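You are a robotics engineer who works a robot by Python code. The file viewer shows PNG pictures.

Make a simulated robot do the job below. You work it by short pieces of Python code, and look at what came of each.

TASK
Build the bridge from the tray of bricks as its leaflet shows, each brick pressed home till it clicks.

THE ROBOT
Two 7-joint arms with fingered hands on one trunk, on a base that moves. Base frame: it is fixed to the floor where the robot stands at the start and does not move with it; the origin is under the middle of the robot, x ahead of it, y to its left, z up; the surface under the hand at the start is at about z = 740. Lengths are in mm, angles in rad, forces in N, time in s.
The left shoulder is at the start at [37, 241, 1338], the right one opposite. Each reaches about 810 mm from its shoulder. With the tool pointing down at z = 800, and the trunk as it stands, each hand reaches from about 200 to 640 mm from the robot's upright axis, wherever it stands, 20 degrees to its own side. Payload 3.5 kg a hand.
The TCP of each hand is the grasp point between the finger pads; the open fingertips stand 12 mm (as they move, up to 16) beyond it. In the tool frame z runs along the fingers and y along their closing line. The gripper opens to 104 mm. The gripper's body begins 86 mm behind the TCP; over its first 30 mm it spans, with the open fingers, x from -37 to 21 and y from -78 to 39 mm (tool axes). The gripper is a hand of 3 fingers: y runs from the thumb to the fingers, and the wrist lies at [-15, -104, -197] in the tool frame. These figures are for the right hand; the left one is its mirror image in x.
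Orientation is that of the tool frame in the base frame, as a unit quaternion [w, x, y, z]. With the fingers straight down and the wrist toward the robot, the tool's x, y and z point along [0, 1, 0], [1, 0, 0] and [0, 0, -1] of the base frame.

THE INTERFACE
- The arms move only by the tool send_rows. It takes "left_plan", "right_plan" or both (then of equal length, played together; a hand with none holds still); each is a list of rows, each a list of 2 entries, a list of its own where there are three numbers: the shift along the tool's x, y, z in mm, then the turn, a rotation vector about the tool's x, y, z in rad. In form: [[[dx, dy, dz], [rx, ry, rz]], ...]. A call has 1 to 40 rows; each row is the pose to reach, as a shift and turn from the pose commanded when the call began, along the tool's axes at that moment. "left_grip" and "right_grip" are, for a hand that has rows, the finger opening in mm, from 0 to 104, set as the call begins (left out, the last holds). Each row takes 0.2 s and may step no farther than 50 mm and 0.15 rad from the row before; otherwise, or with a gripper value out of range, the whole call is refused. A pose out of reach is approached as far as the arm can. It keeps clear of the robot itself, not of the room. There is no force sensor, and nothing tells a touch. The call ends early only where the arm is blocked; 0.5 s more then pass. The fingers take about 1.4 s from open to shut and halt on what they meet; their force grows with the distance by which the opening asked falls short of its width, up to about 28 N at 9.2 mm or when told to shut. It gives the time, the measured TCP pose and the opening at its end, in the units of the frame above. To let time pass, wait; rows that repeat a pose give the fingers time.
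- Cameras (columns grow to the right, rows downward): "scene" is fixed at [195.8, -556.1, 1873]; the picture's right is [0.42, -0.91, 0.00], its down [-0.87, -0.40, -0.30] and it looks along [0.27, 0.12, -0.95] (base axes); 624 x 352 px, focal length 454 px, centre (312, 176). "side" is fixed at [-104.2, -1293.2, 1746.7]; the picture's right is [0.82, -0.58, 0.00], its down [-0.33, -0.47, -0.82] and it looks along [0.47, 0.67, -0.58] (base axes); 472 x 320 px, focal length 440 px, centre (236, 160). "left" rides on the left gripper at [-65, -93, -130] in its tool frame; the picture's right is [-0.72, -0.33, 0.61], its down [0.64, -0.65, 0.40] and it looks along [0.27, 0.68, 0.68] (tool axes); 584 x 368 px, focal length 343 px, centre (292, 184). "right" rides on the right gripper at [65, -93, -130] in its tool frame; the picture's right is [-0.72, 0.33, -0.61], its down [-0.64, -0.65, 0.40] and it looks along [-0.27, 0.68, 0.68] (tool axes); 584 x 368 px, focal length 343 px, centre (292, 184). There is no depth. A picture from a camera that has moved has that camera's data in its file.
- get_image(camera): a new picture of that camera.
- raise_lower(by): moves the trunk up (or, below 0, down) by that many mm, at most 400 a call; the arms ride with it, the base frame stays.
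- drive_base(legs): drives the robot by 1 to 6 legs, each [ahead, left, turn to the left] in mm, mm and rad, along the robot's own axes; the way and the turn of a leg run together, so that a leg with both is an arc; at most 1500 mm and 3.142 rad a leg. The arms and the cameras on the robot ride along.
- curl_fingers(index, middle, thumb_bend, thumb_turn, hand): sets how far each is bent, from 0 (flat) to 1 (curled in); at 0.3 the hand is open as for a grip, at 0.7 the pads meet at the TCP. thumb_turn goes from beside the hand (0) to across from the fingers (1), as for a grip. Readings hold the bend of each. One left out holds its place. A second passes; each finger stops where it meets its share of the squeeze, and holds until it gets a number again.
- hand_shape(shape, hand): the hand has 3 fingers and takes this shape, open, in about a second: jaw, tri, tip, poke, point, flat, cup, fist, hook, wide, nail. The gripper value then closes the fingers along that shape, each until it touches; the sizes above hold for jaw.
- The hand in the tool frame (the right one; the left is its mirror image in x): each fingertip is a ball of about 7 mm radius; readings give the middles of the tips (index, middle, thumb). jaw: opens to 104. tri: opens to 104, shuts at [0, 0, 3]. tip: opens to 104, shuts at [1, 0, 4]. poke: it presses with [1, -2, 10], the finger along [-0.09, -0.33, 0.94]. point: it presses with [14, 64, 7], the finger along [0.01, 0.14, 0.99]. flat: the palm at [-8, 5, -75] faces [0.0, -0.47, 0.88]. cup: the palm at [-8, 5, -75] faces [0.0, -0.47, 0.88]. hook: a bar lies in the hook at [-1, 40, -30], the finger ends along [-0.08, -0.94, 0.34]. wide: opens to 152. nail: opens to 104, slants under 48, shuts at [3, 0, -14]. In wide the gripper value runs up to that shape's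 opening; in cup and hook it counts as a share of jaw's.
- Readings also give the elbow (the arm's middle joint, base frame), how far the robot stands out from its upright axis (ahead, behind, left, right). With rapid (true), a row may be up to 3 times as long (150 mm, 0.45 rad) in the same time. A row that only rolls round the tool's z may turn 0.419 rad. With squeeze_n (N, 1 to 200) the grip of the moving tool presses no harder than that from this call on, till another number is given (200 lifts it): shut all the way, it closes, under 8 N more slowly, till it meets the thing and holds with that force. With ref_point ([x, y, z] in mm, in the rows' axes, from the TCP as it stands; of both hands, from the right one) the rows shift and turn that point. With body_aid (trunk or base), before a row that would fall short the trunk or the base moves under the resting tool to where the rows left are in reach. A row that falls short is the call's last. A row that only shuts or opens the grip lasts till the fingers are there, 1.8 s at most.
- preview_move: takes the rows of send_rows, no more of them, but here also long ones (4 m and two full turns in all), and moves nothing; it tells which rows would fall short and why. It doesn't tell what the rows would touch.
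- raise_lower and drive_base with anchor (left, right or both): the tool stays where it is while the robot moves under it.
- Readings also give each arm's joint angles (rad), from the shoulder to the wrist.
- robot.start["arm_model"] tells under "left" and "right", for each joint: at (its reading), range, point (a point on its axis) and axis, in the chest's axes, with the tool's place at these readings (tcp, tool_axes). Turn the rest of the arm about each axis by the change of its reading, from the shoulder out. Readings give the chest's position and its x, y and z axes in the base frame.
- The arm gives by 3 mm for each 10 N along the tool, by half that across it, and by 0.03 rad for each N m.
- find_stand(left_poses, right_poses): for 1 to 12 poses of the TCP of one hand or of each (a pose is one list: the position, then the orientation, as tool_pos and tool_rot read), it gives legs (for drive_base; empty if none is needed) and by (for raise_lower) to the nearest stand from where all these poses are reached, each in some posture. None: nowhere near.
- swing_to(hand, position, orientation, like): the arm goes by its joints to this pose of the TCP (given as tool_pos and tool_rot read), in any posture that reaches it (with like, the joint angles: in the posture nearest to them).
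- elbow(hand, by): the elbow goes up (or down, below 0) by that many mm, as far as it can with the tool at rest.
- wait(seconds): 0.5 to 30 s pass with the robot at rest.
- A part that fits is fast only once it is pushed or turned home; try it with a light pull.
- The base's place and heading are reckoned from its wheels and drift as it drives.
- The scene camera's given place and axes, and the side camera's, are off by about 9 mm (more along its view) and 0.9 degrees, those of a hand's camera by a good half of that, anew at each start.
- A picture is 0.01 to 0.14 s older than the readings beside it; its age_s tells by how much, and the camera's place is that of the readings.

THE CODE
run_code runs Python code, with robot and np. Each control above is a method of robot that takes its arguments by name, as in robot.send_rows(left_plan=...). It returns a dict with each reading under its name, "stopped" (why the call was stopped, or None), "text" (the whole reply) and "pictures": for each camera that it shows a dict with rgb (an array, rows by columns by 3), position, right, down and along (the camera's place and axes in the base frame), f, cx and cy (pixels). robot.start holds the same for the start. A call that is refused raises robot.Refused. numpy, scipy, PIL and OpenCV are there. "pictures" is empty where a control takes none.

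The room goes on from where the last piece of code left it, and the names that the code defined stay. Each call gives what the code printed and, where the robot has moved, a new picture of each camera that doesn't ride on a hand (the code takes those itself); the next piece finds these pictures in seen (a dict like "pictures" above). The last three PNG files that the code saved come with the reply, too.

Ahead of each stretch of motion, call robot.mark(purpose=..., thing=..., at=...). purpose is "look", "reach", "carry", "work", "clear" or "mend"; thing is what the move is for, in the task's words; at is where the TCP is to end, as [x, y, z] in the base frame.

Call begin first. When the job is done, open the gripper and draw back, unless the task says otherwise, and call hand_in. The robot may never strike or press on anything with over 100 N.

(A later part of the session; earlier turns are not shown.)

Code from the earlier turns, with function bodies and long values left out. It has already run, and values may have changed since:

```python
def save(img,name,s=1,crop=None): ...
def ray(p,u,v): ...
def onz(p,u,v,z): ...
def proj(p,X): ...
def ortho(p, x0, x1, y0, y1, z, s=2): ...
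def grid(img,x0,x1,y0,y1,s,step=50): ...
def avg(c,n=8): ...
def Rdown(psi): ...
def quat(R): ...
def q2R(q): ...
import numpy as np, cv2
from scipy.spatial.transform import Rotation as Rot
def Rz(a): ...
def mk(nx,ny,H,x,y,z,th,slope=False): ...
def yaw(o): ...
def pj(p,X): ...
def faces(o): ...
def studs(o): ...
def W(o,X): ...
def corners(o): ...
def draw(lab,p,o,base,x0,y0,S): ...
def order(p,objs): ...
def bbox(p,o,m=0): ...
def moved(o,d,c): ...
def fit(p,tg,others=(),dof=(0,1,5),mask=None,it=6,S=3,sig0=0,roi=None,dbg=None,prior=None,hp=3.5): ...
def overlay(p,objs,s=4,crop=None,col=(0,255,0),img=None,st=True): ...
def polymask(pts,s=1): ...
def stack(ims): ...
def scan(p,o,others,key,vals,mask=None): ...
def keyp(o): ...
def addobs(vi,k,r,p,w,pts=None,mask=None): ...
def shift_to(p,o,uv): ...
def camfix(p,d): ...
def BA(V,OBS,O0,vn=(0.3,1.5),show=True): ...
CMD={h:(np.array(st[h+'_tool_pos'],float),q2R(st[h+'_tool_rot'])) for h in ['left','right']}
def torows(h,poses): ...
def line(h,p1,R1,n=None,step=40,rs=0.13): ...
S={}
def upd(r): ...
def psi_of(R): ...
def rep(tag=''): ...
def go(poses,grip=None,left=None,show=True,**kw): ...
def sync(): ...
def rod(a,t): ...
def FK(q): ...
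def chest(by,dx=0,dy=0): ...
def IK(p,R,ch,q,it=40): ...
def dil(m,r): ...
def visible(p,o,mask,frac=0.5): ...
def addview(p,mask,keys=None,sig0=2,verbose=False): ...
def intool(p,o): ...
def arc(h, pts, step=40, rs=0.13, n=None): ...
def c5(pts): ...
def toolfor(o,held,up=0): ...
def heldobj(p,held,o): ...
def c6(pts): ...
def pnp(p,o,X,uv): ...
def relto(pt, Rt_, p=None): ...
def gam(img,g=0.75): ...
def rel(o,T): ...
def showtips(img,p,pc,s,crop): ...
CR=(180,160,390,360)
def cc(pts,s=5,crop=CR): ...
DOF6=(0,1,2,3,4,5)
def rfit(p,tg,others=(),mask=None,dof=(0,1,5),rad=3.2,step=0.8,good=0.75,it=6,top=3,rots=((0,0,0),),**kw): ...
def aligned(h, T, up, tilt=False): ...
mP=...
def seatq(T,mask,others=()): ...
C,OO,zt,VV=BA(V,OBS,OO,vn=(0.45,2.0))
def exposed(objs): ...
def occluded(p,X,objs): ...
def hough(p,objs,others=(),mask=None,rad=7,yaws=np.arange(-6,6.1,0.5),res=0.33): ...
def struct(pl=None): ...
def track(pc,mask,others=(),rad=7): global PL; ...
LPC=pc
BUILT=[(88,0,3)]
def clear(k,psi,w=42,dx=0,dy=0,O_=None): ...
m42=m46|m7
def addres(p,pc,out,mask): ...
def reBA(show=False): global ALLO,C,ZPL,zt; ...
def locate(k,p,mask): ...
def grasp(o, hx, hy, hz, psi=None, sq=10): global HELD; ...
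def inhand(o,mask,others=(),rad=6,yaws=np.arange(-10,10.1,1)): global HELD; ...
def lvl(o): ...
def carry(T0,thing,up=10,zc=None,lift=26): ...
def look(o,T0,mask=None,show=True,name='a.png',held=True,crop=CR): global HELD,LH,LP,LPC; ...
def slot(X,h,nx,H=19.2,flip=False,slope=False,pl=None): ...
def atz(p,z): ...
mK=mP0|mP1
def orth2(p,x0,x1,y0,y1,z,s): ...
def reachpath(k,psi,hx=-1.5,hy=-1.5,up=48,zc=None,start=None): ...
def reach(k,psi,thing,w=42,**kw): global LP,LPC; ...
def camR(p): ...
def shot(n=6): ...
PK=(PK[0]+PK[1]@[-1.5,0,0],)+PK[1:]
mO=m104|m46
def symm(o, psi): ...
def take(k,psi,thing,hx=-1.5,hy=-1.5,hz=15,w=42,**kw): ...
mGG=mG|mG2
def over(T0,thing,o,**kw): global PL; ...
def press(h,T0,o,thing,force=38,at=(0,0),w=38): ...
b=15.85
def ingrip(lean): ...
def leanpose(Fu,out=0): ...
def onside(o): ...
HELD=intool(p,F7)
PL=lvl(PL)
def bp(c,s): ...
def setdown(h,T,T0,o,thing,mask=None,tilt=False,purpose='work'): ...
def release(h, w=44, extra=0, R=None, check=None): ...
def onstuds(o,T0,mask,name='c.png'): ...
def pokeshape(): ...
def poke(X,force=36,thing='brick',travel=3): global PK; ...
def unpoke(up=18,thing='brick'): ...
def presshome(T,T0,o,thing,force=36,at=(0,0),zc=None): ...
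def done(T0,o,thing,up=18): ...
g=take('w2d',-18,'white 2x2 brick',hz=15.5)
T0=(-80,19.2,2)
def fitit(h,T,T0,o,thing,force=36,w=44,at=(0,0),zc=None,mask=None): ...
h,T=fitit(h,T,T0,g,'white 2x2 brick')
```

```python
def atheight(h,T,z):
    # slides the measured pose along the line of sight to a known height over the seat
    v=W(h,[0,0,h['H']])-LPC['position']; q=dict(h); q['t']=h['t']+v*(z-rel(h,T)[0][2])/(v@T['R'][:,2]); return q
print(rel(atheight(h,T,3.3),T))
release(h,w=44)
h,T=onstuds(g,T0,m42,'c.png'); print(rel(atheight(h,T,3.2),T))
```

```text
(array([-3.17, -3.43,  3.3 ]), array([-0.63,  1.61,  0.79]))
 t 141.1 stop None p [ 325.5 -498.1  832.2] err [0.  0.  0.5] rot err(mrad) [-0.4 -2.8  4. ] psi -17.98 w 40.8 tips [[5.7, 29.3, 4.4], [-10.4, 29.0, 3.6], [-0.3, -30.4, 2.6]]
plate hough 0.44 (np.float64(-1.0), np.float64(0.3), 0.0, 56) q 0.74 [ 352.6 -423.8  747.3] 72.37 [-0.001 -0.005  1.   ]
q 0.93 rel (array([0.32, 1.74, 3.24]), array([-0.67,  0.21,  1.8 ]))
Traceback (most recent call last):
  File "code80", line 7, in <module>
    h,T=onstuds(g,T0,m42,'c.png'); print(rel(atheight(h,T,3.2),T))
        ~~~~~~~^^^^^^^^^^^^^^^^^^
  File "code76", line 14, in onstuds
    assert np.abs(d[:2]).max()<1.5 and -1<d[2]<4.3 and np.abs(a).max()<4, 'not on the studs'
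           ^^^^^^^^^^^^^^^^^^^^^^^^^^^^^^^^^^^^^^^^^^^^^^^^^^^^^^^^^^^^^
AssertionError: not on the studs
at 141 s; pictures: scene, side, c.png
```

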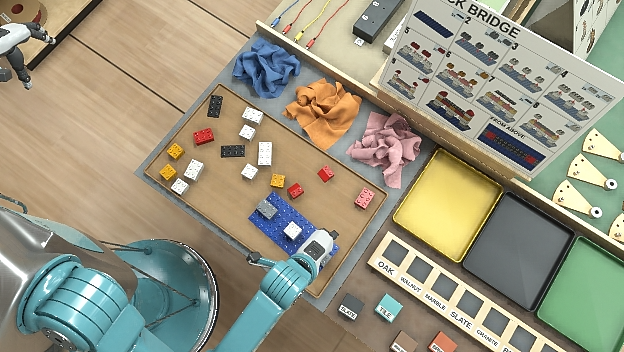

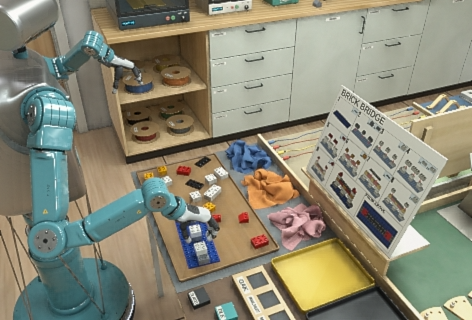

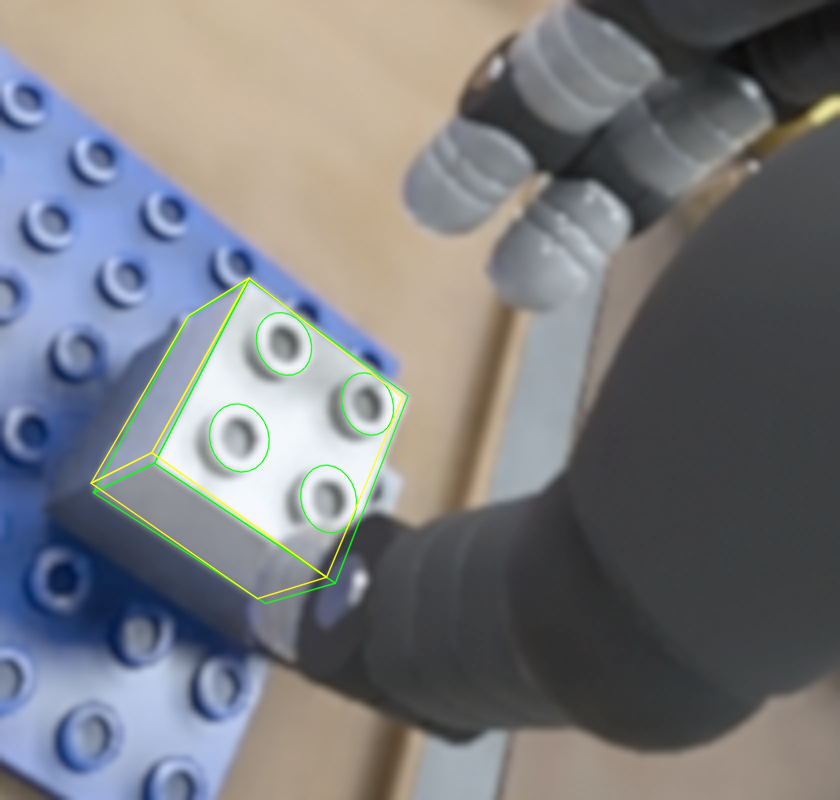

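```python
h=LH; T=slot(*T0)
pokeshape()
h,T=look(g,T0,mask=mK,held=False,name='c.png')
poke(W(h,[0,-0.5,19.2+7]),force=15,thing='white 2x2 brick')
h,T=look(g,T0,mask=mP,held=False); seatq(T,mP,struct()[1:]); print(intool(LP,h)[0].round(1))
```

```text
poke tip [1.8, -1.4, 3.7]
plate hough 0.43 (np.float64(-0.3), np.float64(0.3), 0.0, 57) q 0.73 [ 352.5 -423.7  747.3] 72.39 [-0.001 -0.006  1.   ]
q 0.93 rel (array([0.52, 2.09, 3.8 ]), array([-0.78,  0.09,  1.67]))
 t 144.6 stop None p [ 333.3 -503.2  804.1] err [ 2.   0.2 10.6] rot err(mrad) [ -5.  -13.5   4. ] psi -17.98 w 0.0 tips [[3.1, -5.0, 0.7], [-8.8, -4.1, -47.0], [5.8, -3.9, -41.2]]
press force about 35 N
plate hough 0.46 (np.float64(1.3), np.float64(-0.3), 0.0, 46) q 0.72 [ 353.4 -423.9  748.6] 72.42 [-0.    -0.001  1.   ]
q 0.84 rel (array([0.36, 1.71, 3.31]), array([-0.64,  0.28,  1.67]))
as seated q 0.516 shift only 0.757 [-0.13  1.32  1.99]
[ 2.8 -6.6 27.6]
at 145 s; pictures: scene, side, c.png, a.png
```

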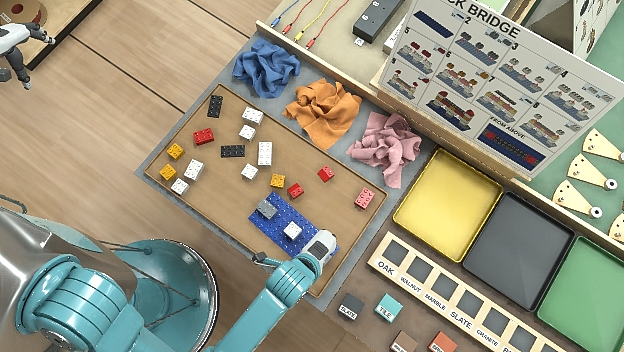

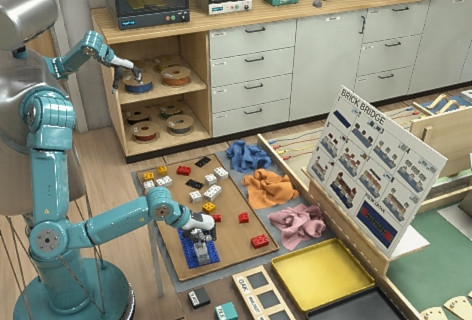

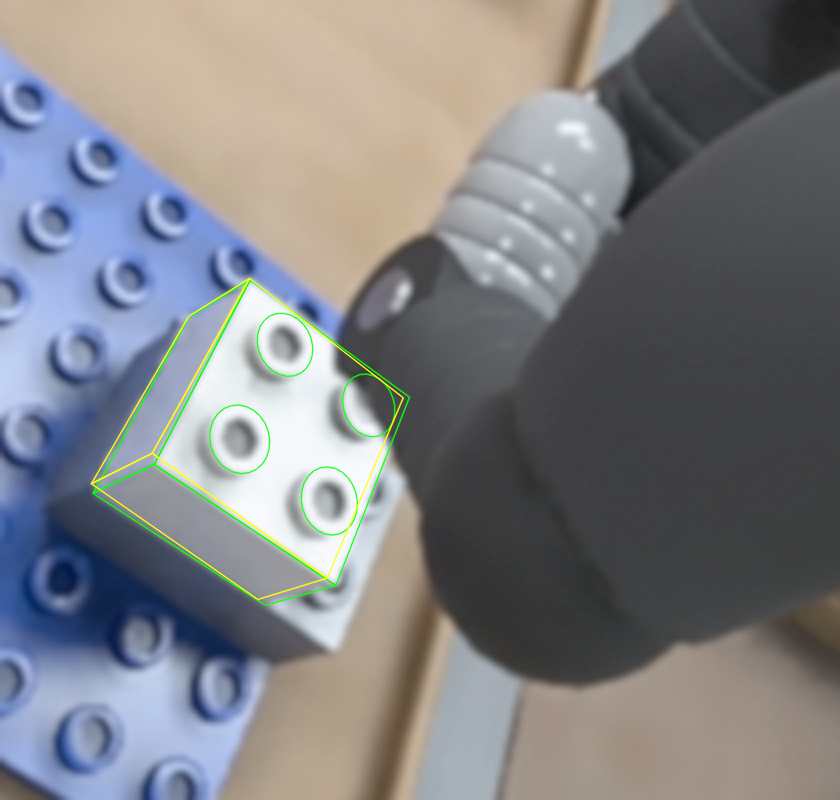

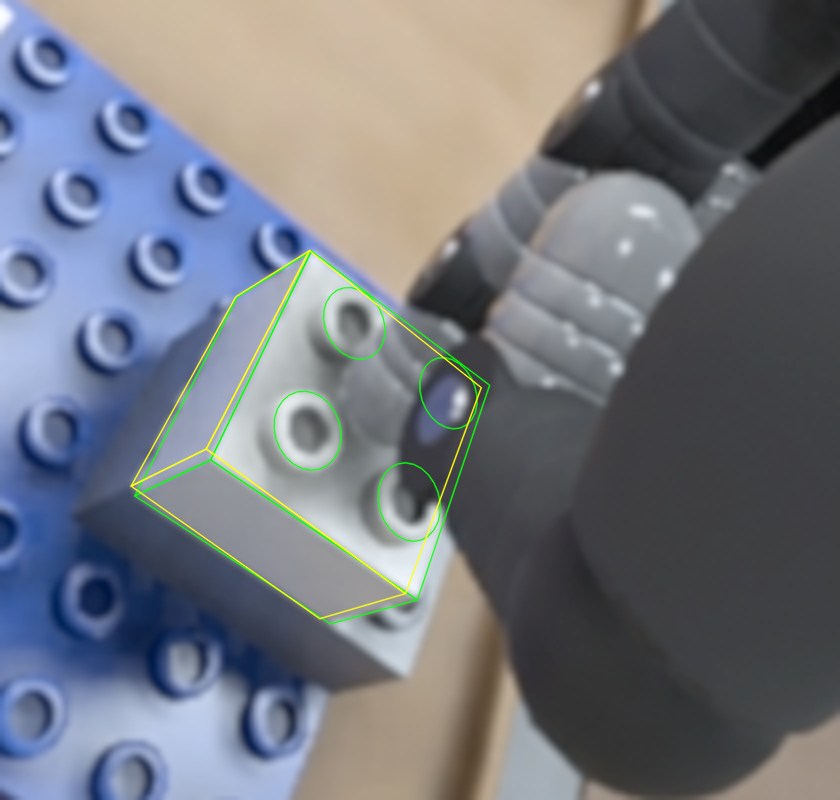

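```python
p0_,R0_=CMD['right']
robot.mark(purpose='mend',thing='white 2x2 brick',at=(p0_+R0_@[0,2.5,-8]).tolist())
go([(p0_+R0_@[0,1,-6],R0_),(p0_+R0_@[-0.3,2.8,-8.5],R0_)])
h,T=look(g,T0,mask=mP,held=False); print(rel(atheight(h,T,3.3),T),intool(LP,h)[0].round(1))
```

```text
t 145.5 stop None p [ 333.3 -502.8  804.6] err [-0.6  1.7  2.6] rot err(mrad) [-1.6 -1.2  4. ] psi -17.98 w 0.0 tips [[2.1, 2.8, 3.4], [-8.8, -4.1, -47.0], [5.8, -3.9, -41.2]]
plate hough 0.47 (np.float64(0.3), np.float64(-0.3), 0.0, 46) q 0.73 [ 353.7 -424.2  747.9] 72.36 [ 0.001 -0.004  1.   ]
q 0.37 rel (array([-2.86, -1.51, -4.2 ]), array([6.67, 6.71, 1.22]))
(array([0.47, 3.19, 3.3 ]), array([6.67, 6.71, 1.22])) [-0.7 -3.2 35.4]
at 146 s; pictures: scene, side, a.png
```

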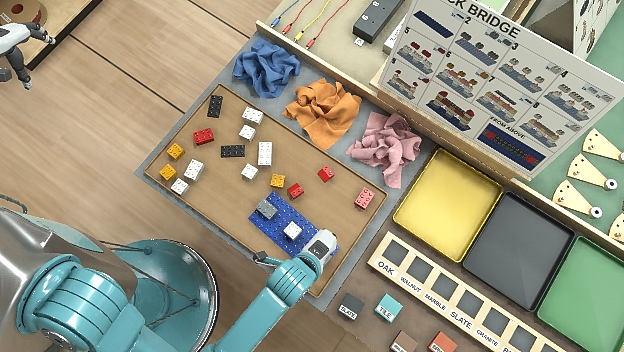

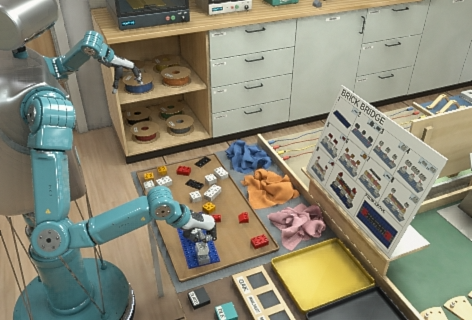

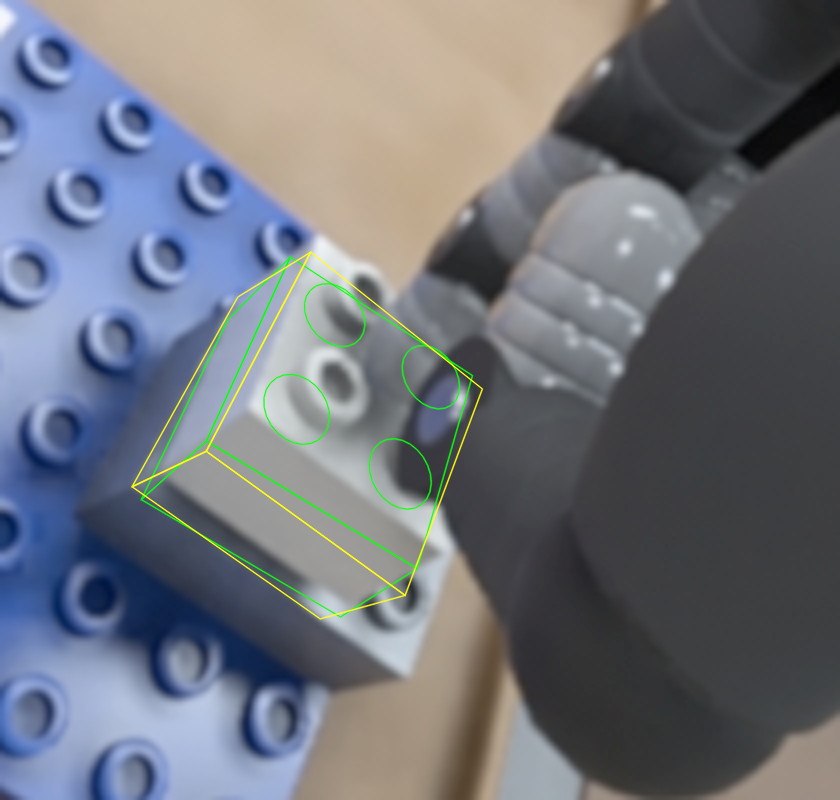

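```python
X=np.array([[b,b,19.2],[b,b,0],[-b,b,19.2],[b,-b,19.2],[8,8,23.4],[8,-8,23.4]]); uv=np.array([(248,408),(168,487),(440,550),(315,235),(336,381),(366,287)])/4+[180,160]
f1=pnp(LPC,T,X,uv); print(rel(f1,T))
r=fit(LPC,f1,struct(),mask=mP,dof=DOF6,it=8); h=r['o']; print(r['q'],rel(h,T))
print((T['R'].T@(W(h,corners(h))-T['t']).T).T.round(1))
save(np.hstack([gam(overlay(LPC,[],6,(190,200,310,340))),gam(overlay(LPC,[h],6,(190,200,310,340)))]),'a.png')
```

```text
pnp rms 1.146503591033543
(array([-1.77, -1.79,  0.84]), array([11.77,  2.59,  1.03]))
0.7431611512275917 (array([-0.22, -0.38,  2.78]), array([11.29, -0.1 ,  0.12]))
[[-16.  -16.   -0.4]
 [-16.1 -19.7  18.5]
 [-16.1  15.1   5.8]
 [-16.1  11.4  24.7]
 [ 15.7 -15.9  -0.3]
 [ 15.6 -19.7  18.5]
 [ 15.6  15.2   5.9]
 [ 15.6  11.4  24.7]]
at 146 s; pictures: a.png
```

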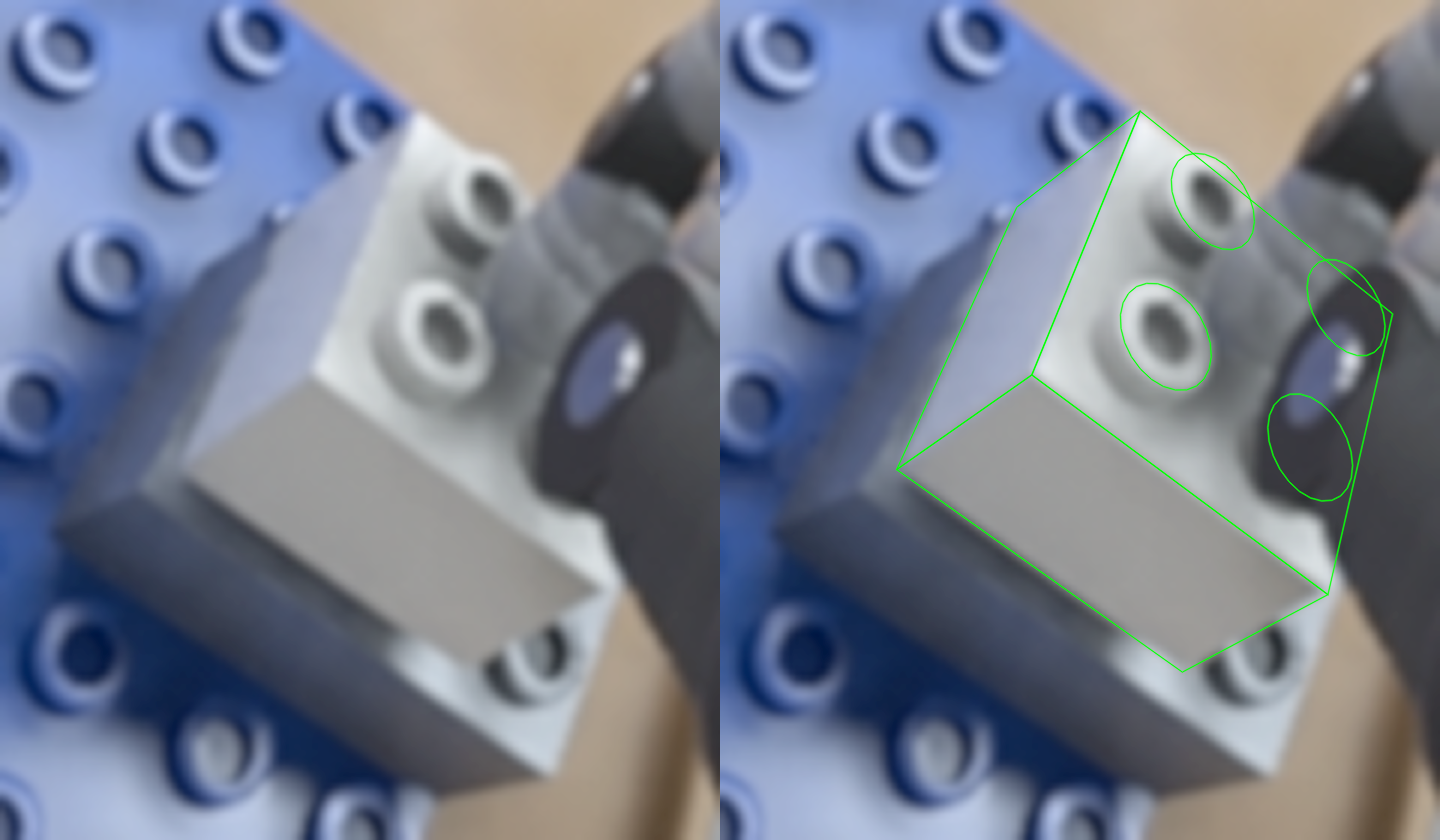

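```python
go([(p0_+R0_@v,R0_) for v in [(0,1.8,-5),(0,1.2,-1),(0,1.0,2.5),(0,0.8,5)]])
h,T=look(g,T0,mask=mP,held=False); seatq(T,mP,struct()[1:]); print(intool(LP,h)[0].round(1))
```

```text
t 147.8 stop None p [ 336.3 -505.7  796.1] err [ 4.2 -2.1  7.6] rot err(mrad) [ -3.4 -12.3   4. ] psi -17.98 w 0.0 tips [[4.1, -12.5, -2.8], [-8.8, -4.1, -47.0], [5.8, -3.9, -41.2]]
plate hough 0.45 (np.float64(-0.3), np.float64(0.3), 0.0, 43) q 0.73 [ 354.1 -424.1  746.4] 72.46 [ 0.002 -0.002  1.   ]
q 0.79 rel (array([0.08, 0.14, 0.85]), array([-0.88,  1.62,  0.2 ]))
as seated q 0.717 shift only 0.742 [ 0.32  0.03 -0.04]
[ 3.8 -7.6 23.3]
at 148 s; pictures: scene, side, a.png
```

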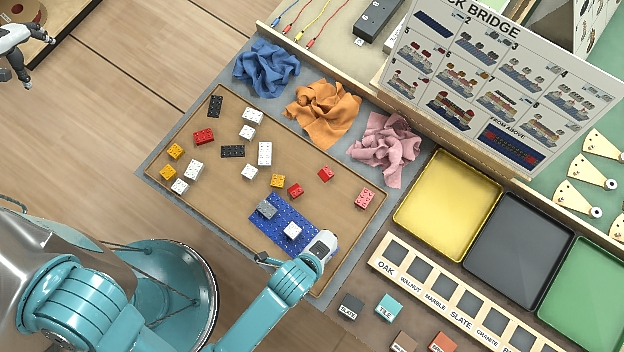

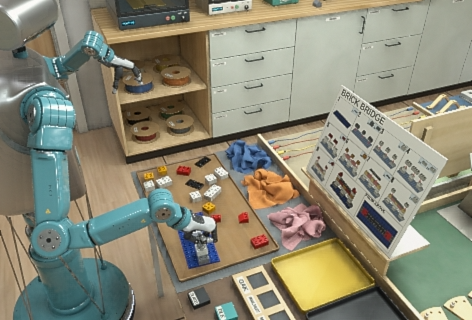

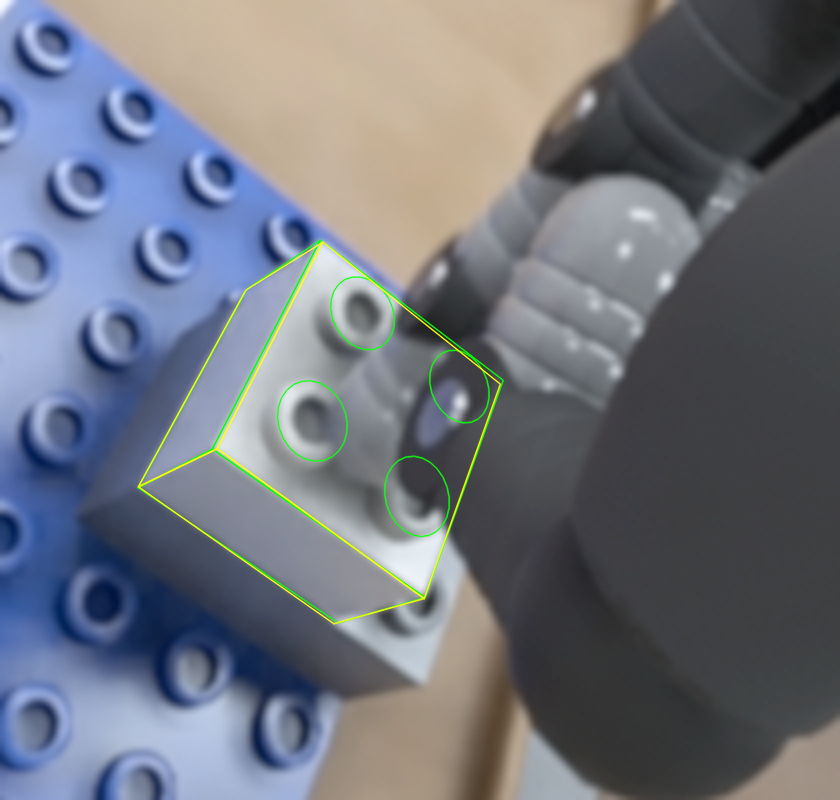

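```python
p0_,R0_=CMD['right']
go([(p0_+R0_@[0,-1.5,2],R0_),(p0_+R0_@[0,-2.5,4],R0_)])
h,T=look(g,T0,mask=mP,held=False); seatq(T,mP,struct()[1:]); print(intool(LP,h)[0].round(1))
```

```text
t 149.1 stop None p [ 333.2 -505.8  796.9] err [ 3.5 -3.  12.4] rot err(mrad) [ -7.8 -13.1   4. ] psi -17.98 w 0.0 tips [[4.3, -11.7, -2.1], [-8.8, -4.1, -47.0], [5.8, -3.9, -41.2]]
plate hough 0.49 (np.float64(-0.3), np.float64(1.0), 0.0, 46) q 0.73 [ 353.9 -423.2  747.7] 72.5 [-0.001 -0.001  1.   ]
q 0.79 rel (array([-0.32, -0.41, -0.06]), array([-1.6 ,  0.55,  0.35]))
as seated q 0.721 shift only 0.755 [-0.28 -0.07 -0.59]
[ 3.5 -6.3 24.2]
at 149 s; pictures: scene, side, a.png
```

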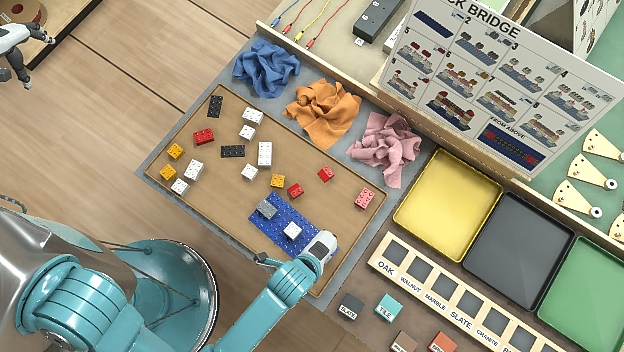

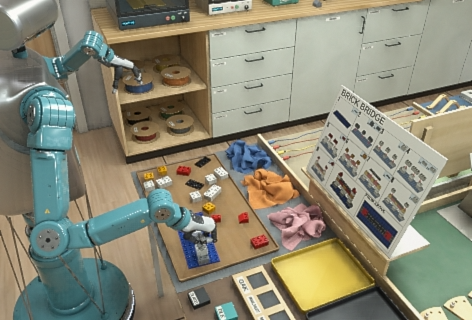

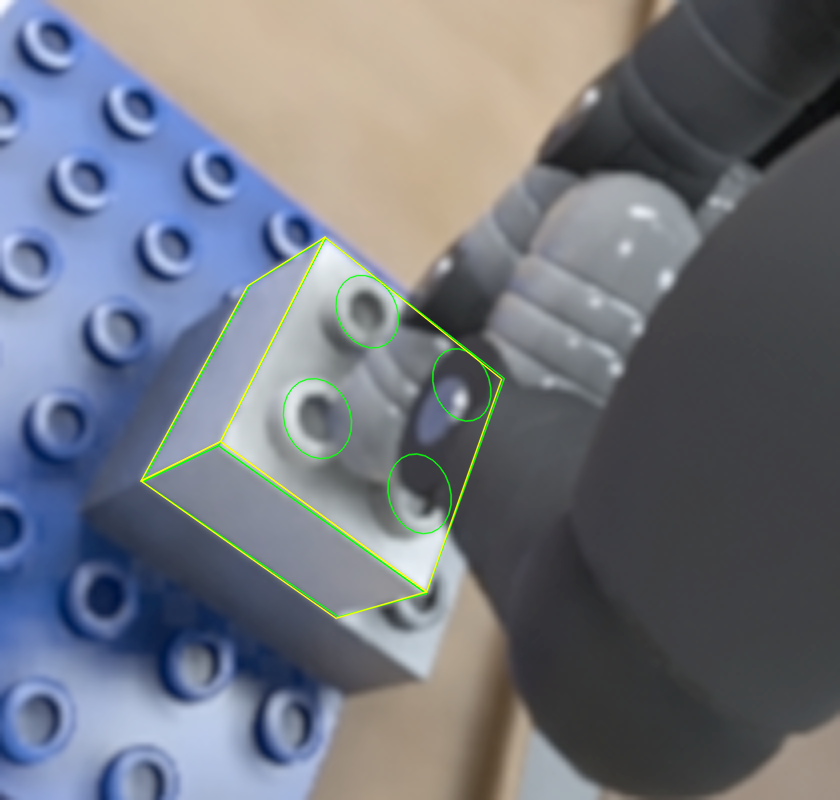

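```python
p0_,R0_=CMD['right']
robot.mark(purpose='clear',thing='white 2x2 brick',at=(p0_+R0_@[0,-15,-44]).tolist())
go([(p0_+R0_@v,R0_) for v in [(0,0.5,-7),(0.5,-3.5,-12),(1,-8,-16),(1.5,-13,-21),(1.5,-15,-44)]])
r=robot.hand_shape(shape='jaw',hand='right'); upd(r)
h,T=look(g,T0,mask=mO,held=False,name='c.png'); seatq(T,mO,struct()[1:])
save(gam(overlay(LPC,struct()[1:]+[T],3,(0,40,400,368),st=False)),'b.png')
```

```text
t 150.6 stop None p [ 315.3 -495.2  828.5] err [-0.6  1.5 -0. ] rot err(mrad) [-0.4 -2.8  4. ] psi -17.98 w 0.0 tips [[2.3, -1.0, 3.3], [-8.8, -4.1, -47.0], [5.8, -3.9, -41.2]]
plate hough 0.43 (np.float64(-1.3), np.float64(-0.3), -0.5, 57) q 0.75 [ 352.7 -423.7  747.4] 72.05 [-0.002 -0.004  1.   ]
q 0.95 rel (array([-0.1 , -0.31, -0.53]), array([-0.1 ,  0.05,  0.27]))
as seated q 0.937 shift only 0.947 [-0.09 -0.27 -0.52]
at 152 s; pictures: scene, side, c.png, b.png
```

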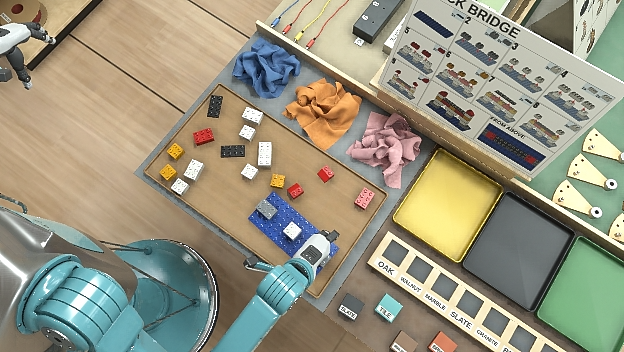

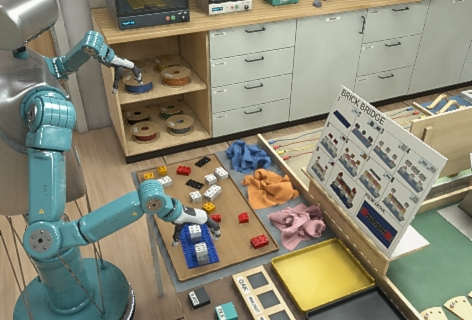

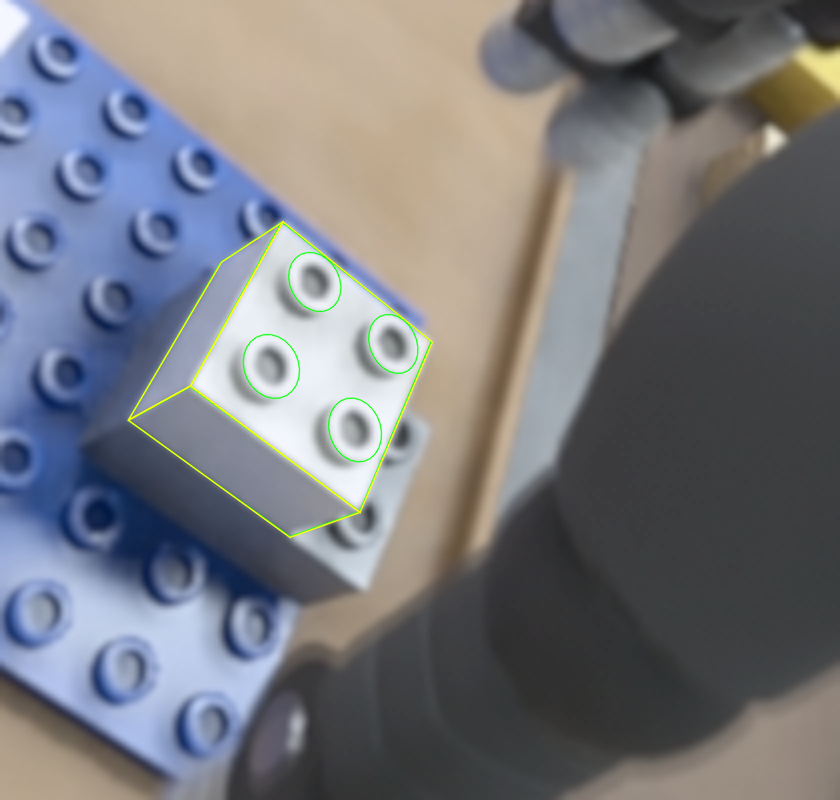

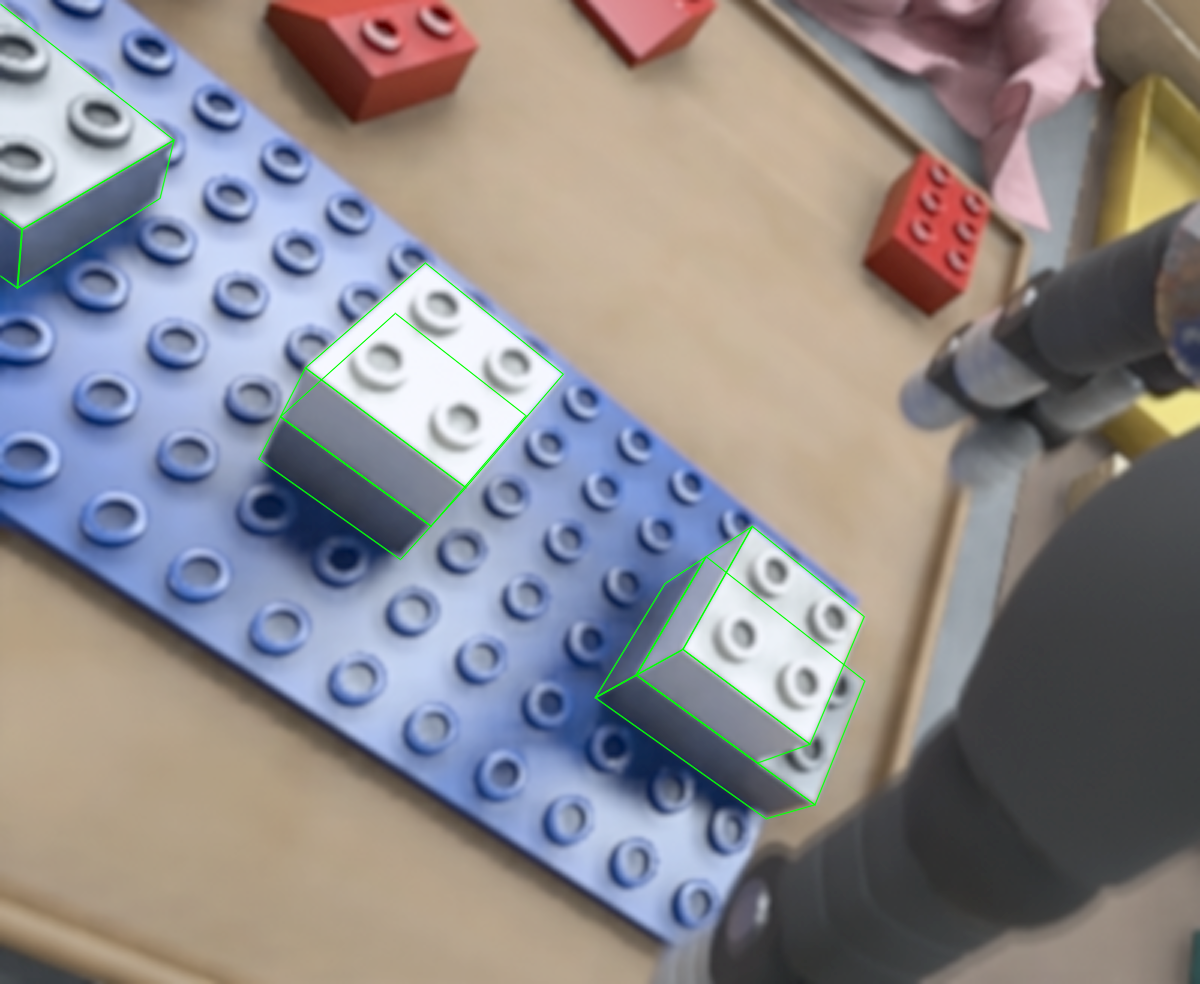

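```python
BUILT.append(T0)
TR=[]
def fine(pc,h,mask,n=3):
    # averages a few finely drawn fits
    out=[]; rs=np.random.RandomState(1)
    for i in range(n):
        r=fit(pc,moved(h,np.r_[rs.randn(3)*0.15,0,0,0],h['t']),struct(),mask=mask,dof=DOF6,it=5,S=5); out.append(r['o'])
    q=dict(h); q['t']=np.mean([o['t'] for o in out],0); q['R']=Rot.from_matrix([o['R'] for o in out]).mean().as_matrix(); return q
def look2(o,T0,mask=None,name='b.png'):
    global HELD,LH
    mask=mGG if mask is None else mask
    h,T=look(o,T0,mask=mask,name=name); h=fine(LPC,h,mask); HELD=intool(LP,h); LH=h
    TR.append((CMD['right'][0].copy(),T['R'].T@(S['p']-T['t']),rel(h,T)[0],T['R']))
    if len(TR)>1: print('  cmd step',(T['R'].T@(TR[-1][0]-TR[-2][0])).round(2),'hand step',(TR[-1][1]-TR[-2][1]).round(2),'brick step',(TR[-1][2]-TR[-2][2]).round(2))
    print('  fine',rel(h,T),'in hand',HELD[0].round(2)); return h,T
def over(T0,thing,o,up=7,**kw):
    global PL
    PL=lvl(PL); PL['t'][2]=zt
    carry(T0,thing,up=up,**kw); TR.clear()
    return look2(o,T0)
g=take('w2a',-93,'white 2x2 brick',hz=15.5,hx=-2.5,hy=-0.5,w=40)
T0=(80,19.2,2)
h,T=over(T0,'white 2x2 brick',g)
```

```text
t 156.7 stop None p [ 552.6 -204.5  796.1] err [-1.3  1.4  0.4] rot err(mrad) [-6.   0.2  0.4] psi -92.98 w 40.0 tips [[6.2, 26.8, 3.8], [-11.1, 26.7, 3.3], [0.4, -28.0, 2.7]]
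w2a hough 0.54 (np.float64(-1.0), np.float64(1.3), -0.5, 3) q 0.91 [ 550.9 -203.3  748.6] -3.6
w2a hough 0.54 (np.float64(-1.0), np.float64(1.3), -0.5, 3) q 0.91 [ 550.9 -203.3  748.7] -3.6
 t 157.8 stop None p [ 555.  -205.2  765.2] err [0.  0.4 1.6] rot err(mrad) [-6.   0.2  1.7] psi -93.44 w 40.3 tips [[6.2, 26.8, 3.8], [-11.1, 26.7, 3.3], [0.4, -28.0, 2.7]]
 t 158.9 stop None p [ 554.8 -205.5  765. ] err [-0.2  0.1  1.4] rot err(mrad) [-6.   0.2  1.7] psi -93.44 w 29.3 tips [[5.3, 22.3, 4.7], [-11.1, 22.3, 3.4], [0.3, -20.1, 3.0]]
held hough 0.32 (np.float64(-0.3), np.float64(-3.3), 0.0, 3) q 0.91 [-3.05 -1.   15.78] [ 2.3 -0.9  1.2] sd 3.7
Traceback (most recent call last):
  File "code87", line 22, in <module>
    g=take('w2a',-93,'white 2x2 brick',hz=15.5,hx=-2.5,hy=-0.5,w=40)
  File "code62", line 20, in take
    assert 11<S['right_grip_width']<28 and abs(HELD[0][2]-hz-2)<4
           ^^^^^^^^^^^^^^^^^^^^^^^^^^^^^^^^^^^^^^^^^^^^^^^^^^^^^^
AssertionError
at 159 s; pictures: scene, side, b.png
```

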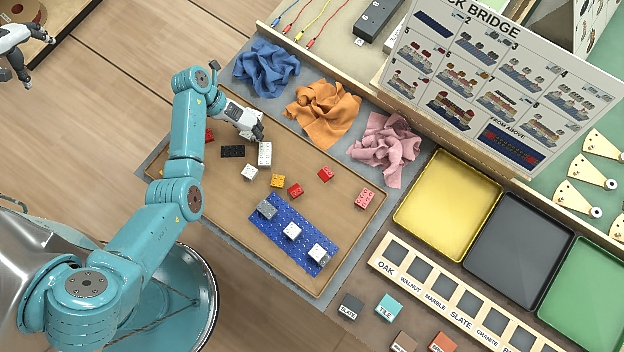

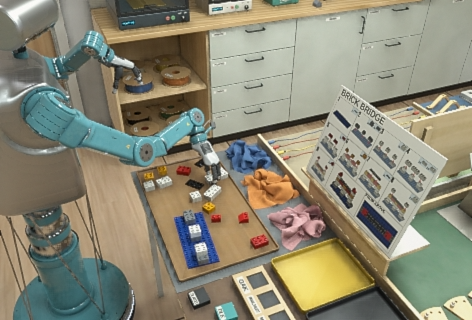

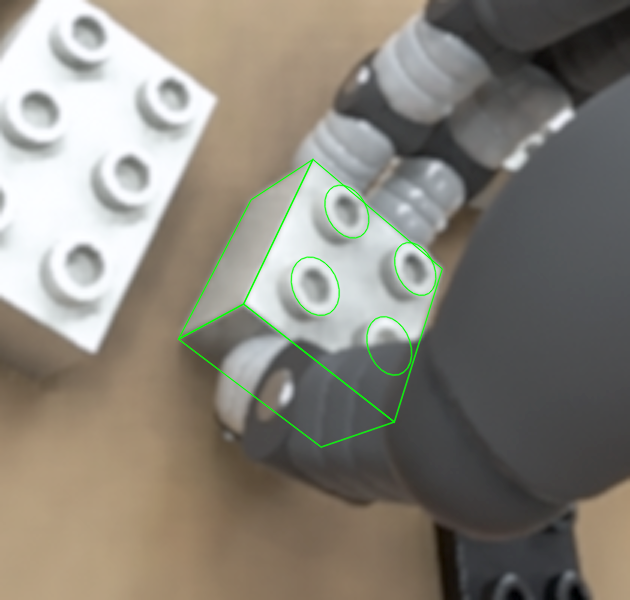

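```python
go([CMD['right']],grip=0,squeeze_n=12); print(S['right_bend'])
g=symm(OO['w2a'],-93)
p,pc,h=inhand(g,mGG); save(gam(overlay(pc,[h],3,CR)),'b.png')
```

```text
t 159.5 stop None p [ 554.8 -205.5  765. ] err [-0.2  0.1  1.4] rot err(mrad) [-6.   0.2  1.7] psi -93.44 w 27.4 tips [[6.1, 20.8, 3.9], [-11.1, 22.3, 3.4], [-0.5, -19.4, 3.5]]
[0.59, 0.59, 0.6, 1.0]
held hough 0 None q 0.91 [-3.21 -0.66 16.32] [ 1.9 -0.8  0.5] sd 6.0
at 160 s; pictures: scene, side, b.png
```

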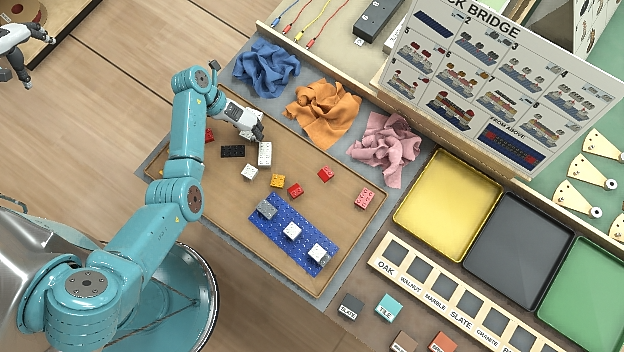

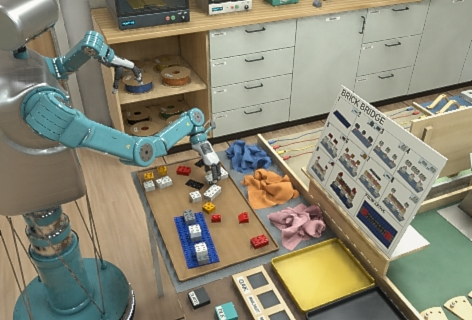

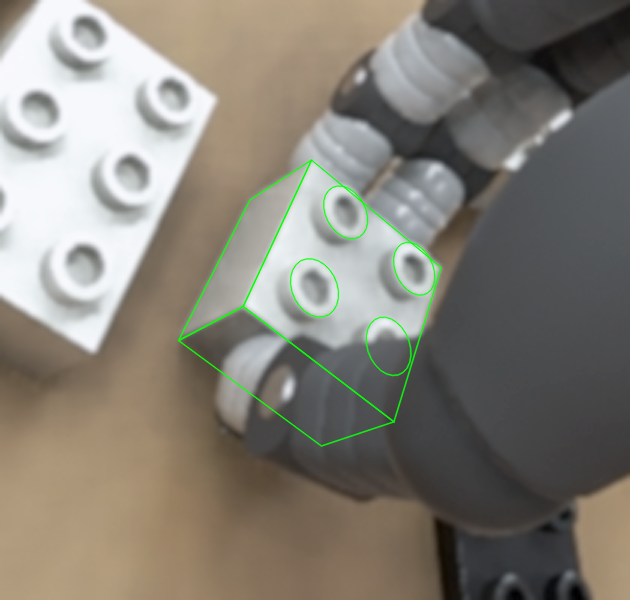

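```python
OO.pop('w2a')
T0=(80,19.2,2)
h,T=over(T0,'white 2x2 brick',g); print(S['right_joint angles'])
```

```text
t 162.4 stop None p [ 378.9 -344.2  795.3] err [-0.1  0.5 -1.3] rot err(mrad) [ 0.8 -4.4  4.1] psi -17.25 w 27.4 tips [[6.1, 20.8, 3.9], [-11.1, 22.3, 3.4], [-0.5, -19.4, 3.5]]
held hough 0 None q 0.9 [-3.23 -0.07 16.75] [ 1.7 -0.1  0.2] sd 3.3
plate hough 0.44 (np.float64(-0.3), np.float64(0.3), 0.0, 18) q 0.7 [ 352.4 -423.1  748.5] 72.35 [ 0.002 -0.007  1.   ]
q 0.9 rel (array([ 0.49, -0.04,  6.01]), array([1.78, 0.04, 0.18]))
  fine (array([ 0.44, -0.21,  5.83]), array([1.65, 0.  , 0.2 ])) in hand [-3.11 -0.17 16.63]
[-0.106, 1.075, -0.332, 2.269, 0.218, -1.192, 1.206]
at 162 s; pictures: scene, side, b.png
```

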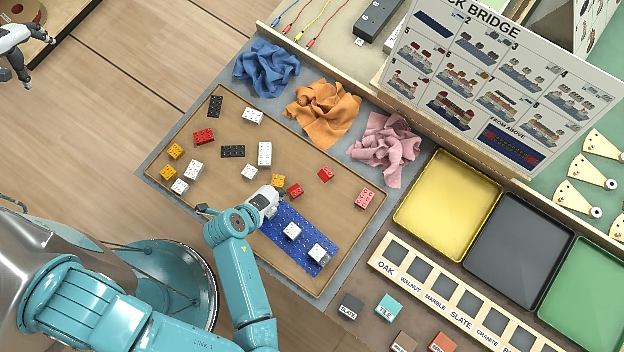

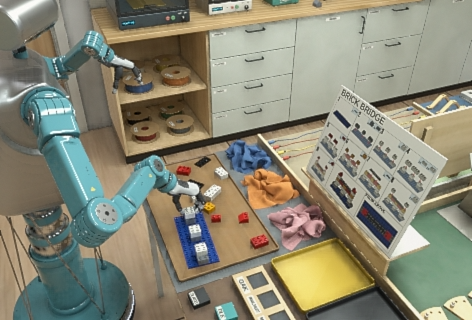

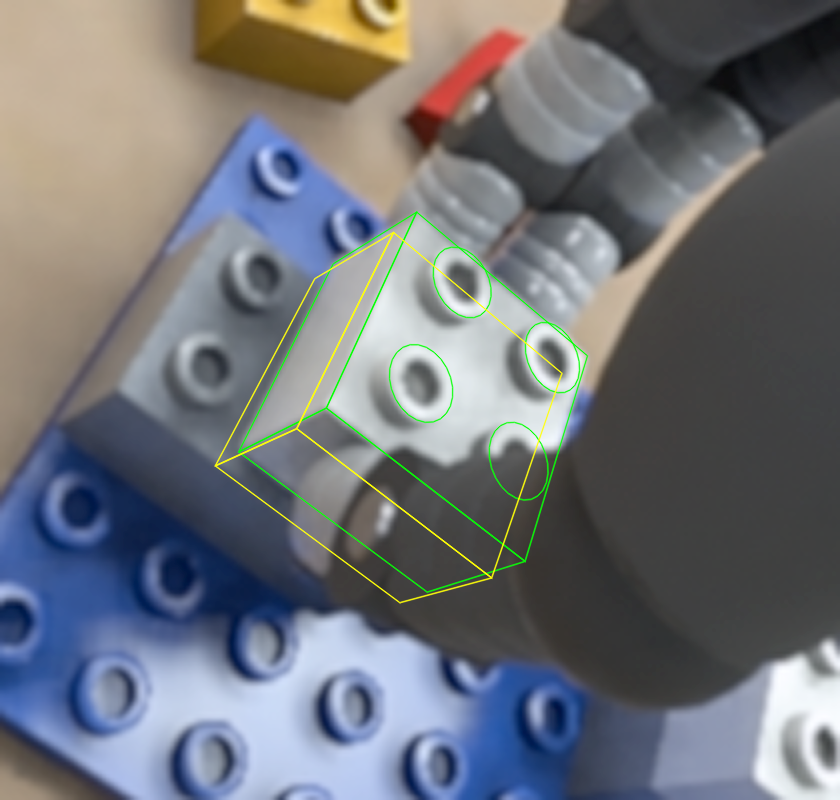

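```python
def touch(h,T,T0,o,thing,mask=None,z=1.6,gain=0.85):
    robot.mark(purpose='work',thing=thing,at=aligned(h,T,0)[0].tolist())
    d,a=rel(h,T); back=T['R']@np.r_[d[:2]*(1-gain),0]
    zs=([6.2] if d[2]>7.5 else [])+[4.8,3.2,z]
    go([(aligned(h,T,q)[0]+back,aligned(h,T,q)[1]) for q in zs])
    h,T=look2(o,T0,mask); hn=atheight(h,T,3.2); print('  at touch height',rel(hn,T)[0]); return h,T,hn
h,T,hn=touch(h,T,T0,g,'white 2x2 brick')
```

```text
t 163.2 stop None p [ 378.4 -344.1  793.2] err [-0.3  0.9  0.8] rot err(mrad) [ 0.7 -4.4  6.4] psi -17.31 w 26.2 tips [[6.1, 20.8, 3.9], [-11.1, 20.7, 4.1], [1.1, -21.0, 4.3]]
held hough 0 None q 0.89 [-3.11 -0.13 16.63] [ 0.1 -0.7  1.3] sd 6.9
plate hough 0.44 (np.float64(2.0), np.float64(0.3), 0.0, 18) q 0.69 [ 354.9 -423.3  747. ] 72.53 [ 0.004 -0.007  1.   ]
q 0.9 rel (array([-0.05,  0.07,  3.16]), array([ 0.15,  0.82, -1.18]))
  cmd step [-0.38  0.17 -4.23] hand step [-0.37  0.43 -2.53] brick step [-0.68 -0.21 -3.22]
  fine (array([-0.24, -0.42,  2.61]), array([-0.2 ,  0.69, -1.19])) in hand [-3.39  0.51 17.33]
  at touch height [0.08 0.01 3.2 ]
at 163 s; pictures: scene, side, b.png
```

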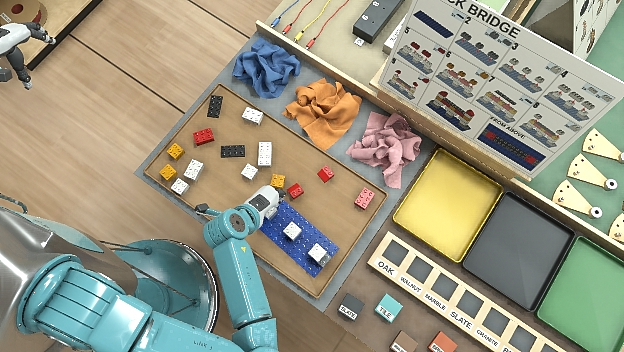

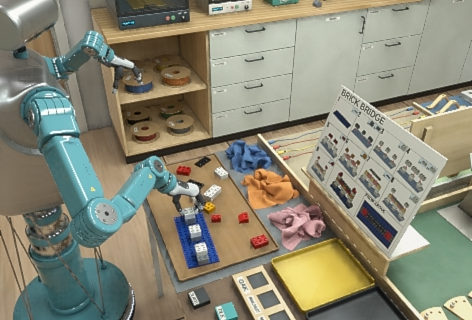

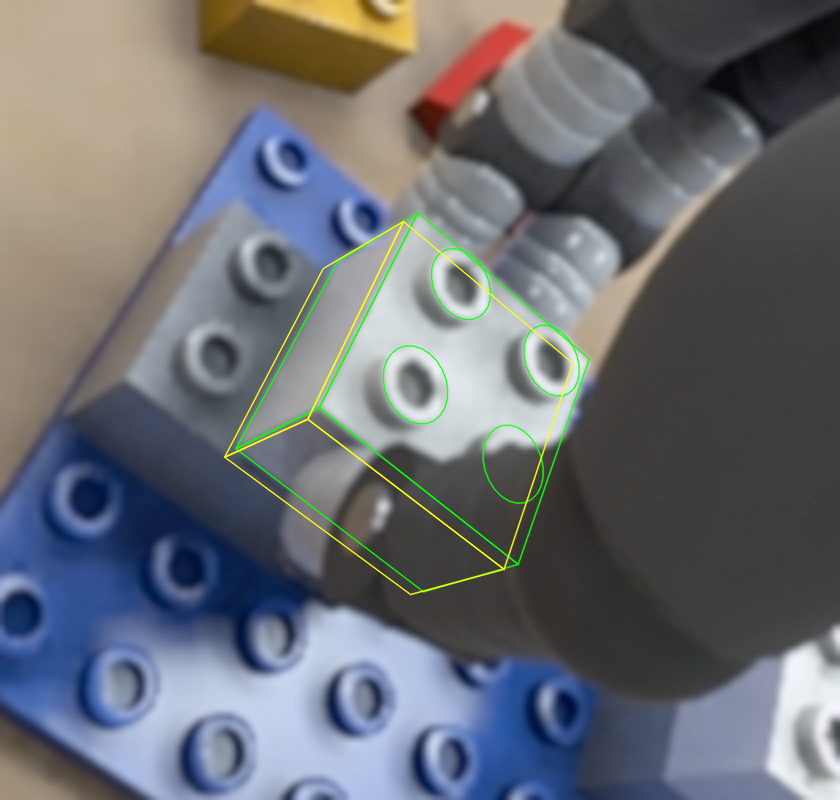

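```python
def shove(o,T0,depth=8,sq=20,mask=None):
    p0_,R0_=CMD['right']
    go([(p0_+R0_@[0,-0.2*z,z],R0_) for z in [depth*0.25,depth*0.6,depth]],grip=0,squeeze_n=sq)
    print('force about',round((S['p'][2]-CMD['right'][0][2])/0.3))
    return look2(o,T0,mask)
h,T=shove(g,T0); seatq(T,mGG,struct()[1:])
```

```text
t 164.2 stop None p [ 377.4 -343.4  791.5] err [0.2 1.1 7.1] rot err(mrad) [  2.2 -13.2   4.8] psi -17.41 w 27.4 tips [[4.8, 20.0, 2.5], [-10.7, 20.2, 3.3], [-0.1, -20.3, 2.9]]
force about 24
held hough 0.36 (np.float64(0.7), np.float64(-1.6), 0.0, 2) q 0.89 [-4.72  1.36 16.9 ] [-0.5 -0.7  1. ] sd 6.4
plate hough 0.39 (np.float64(-3.0), np.float64(0.3), -0.5, 22) q 0.7 [ 352.3 -423.8  746.6] 72.31 [ 0.002 -0.005  1.   ]
q 0.89 rel (array([-0.76, -1.45,  1.46]), array([-0.99,  0.49, -0.69]))
  cmd step [-0.02  1.64 -7.99] hand step [ 0.77  0.11 -1.49] brick step [-0.11 -0.04 -0.18]
  fine (array([-0.35, -0.46,  2.43]), array([-0.44,  0.66, -0.86])) in hand [-4.32  0.5  16.01]
as seated q 0.332 shift only 0.324 [-1.02 -1.23 -1.91]
at 164 s; pictures: scene, side, b.png
```

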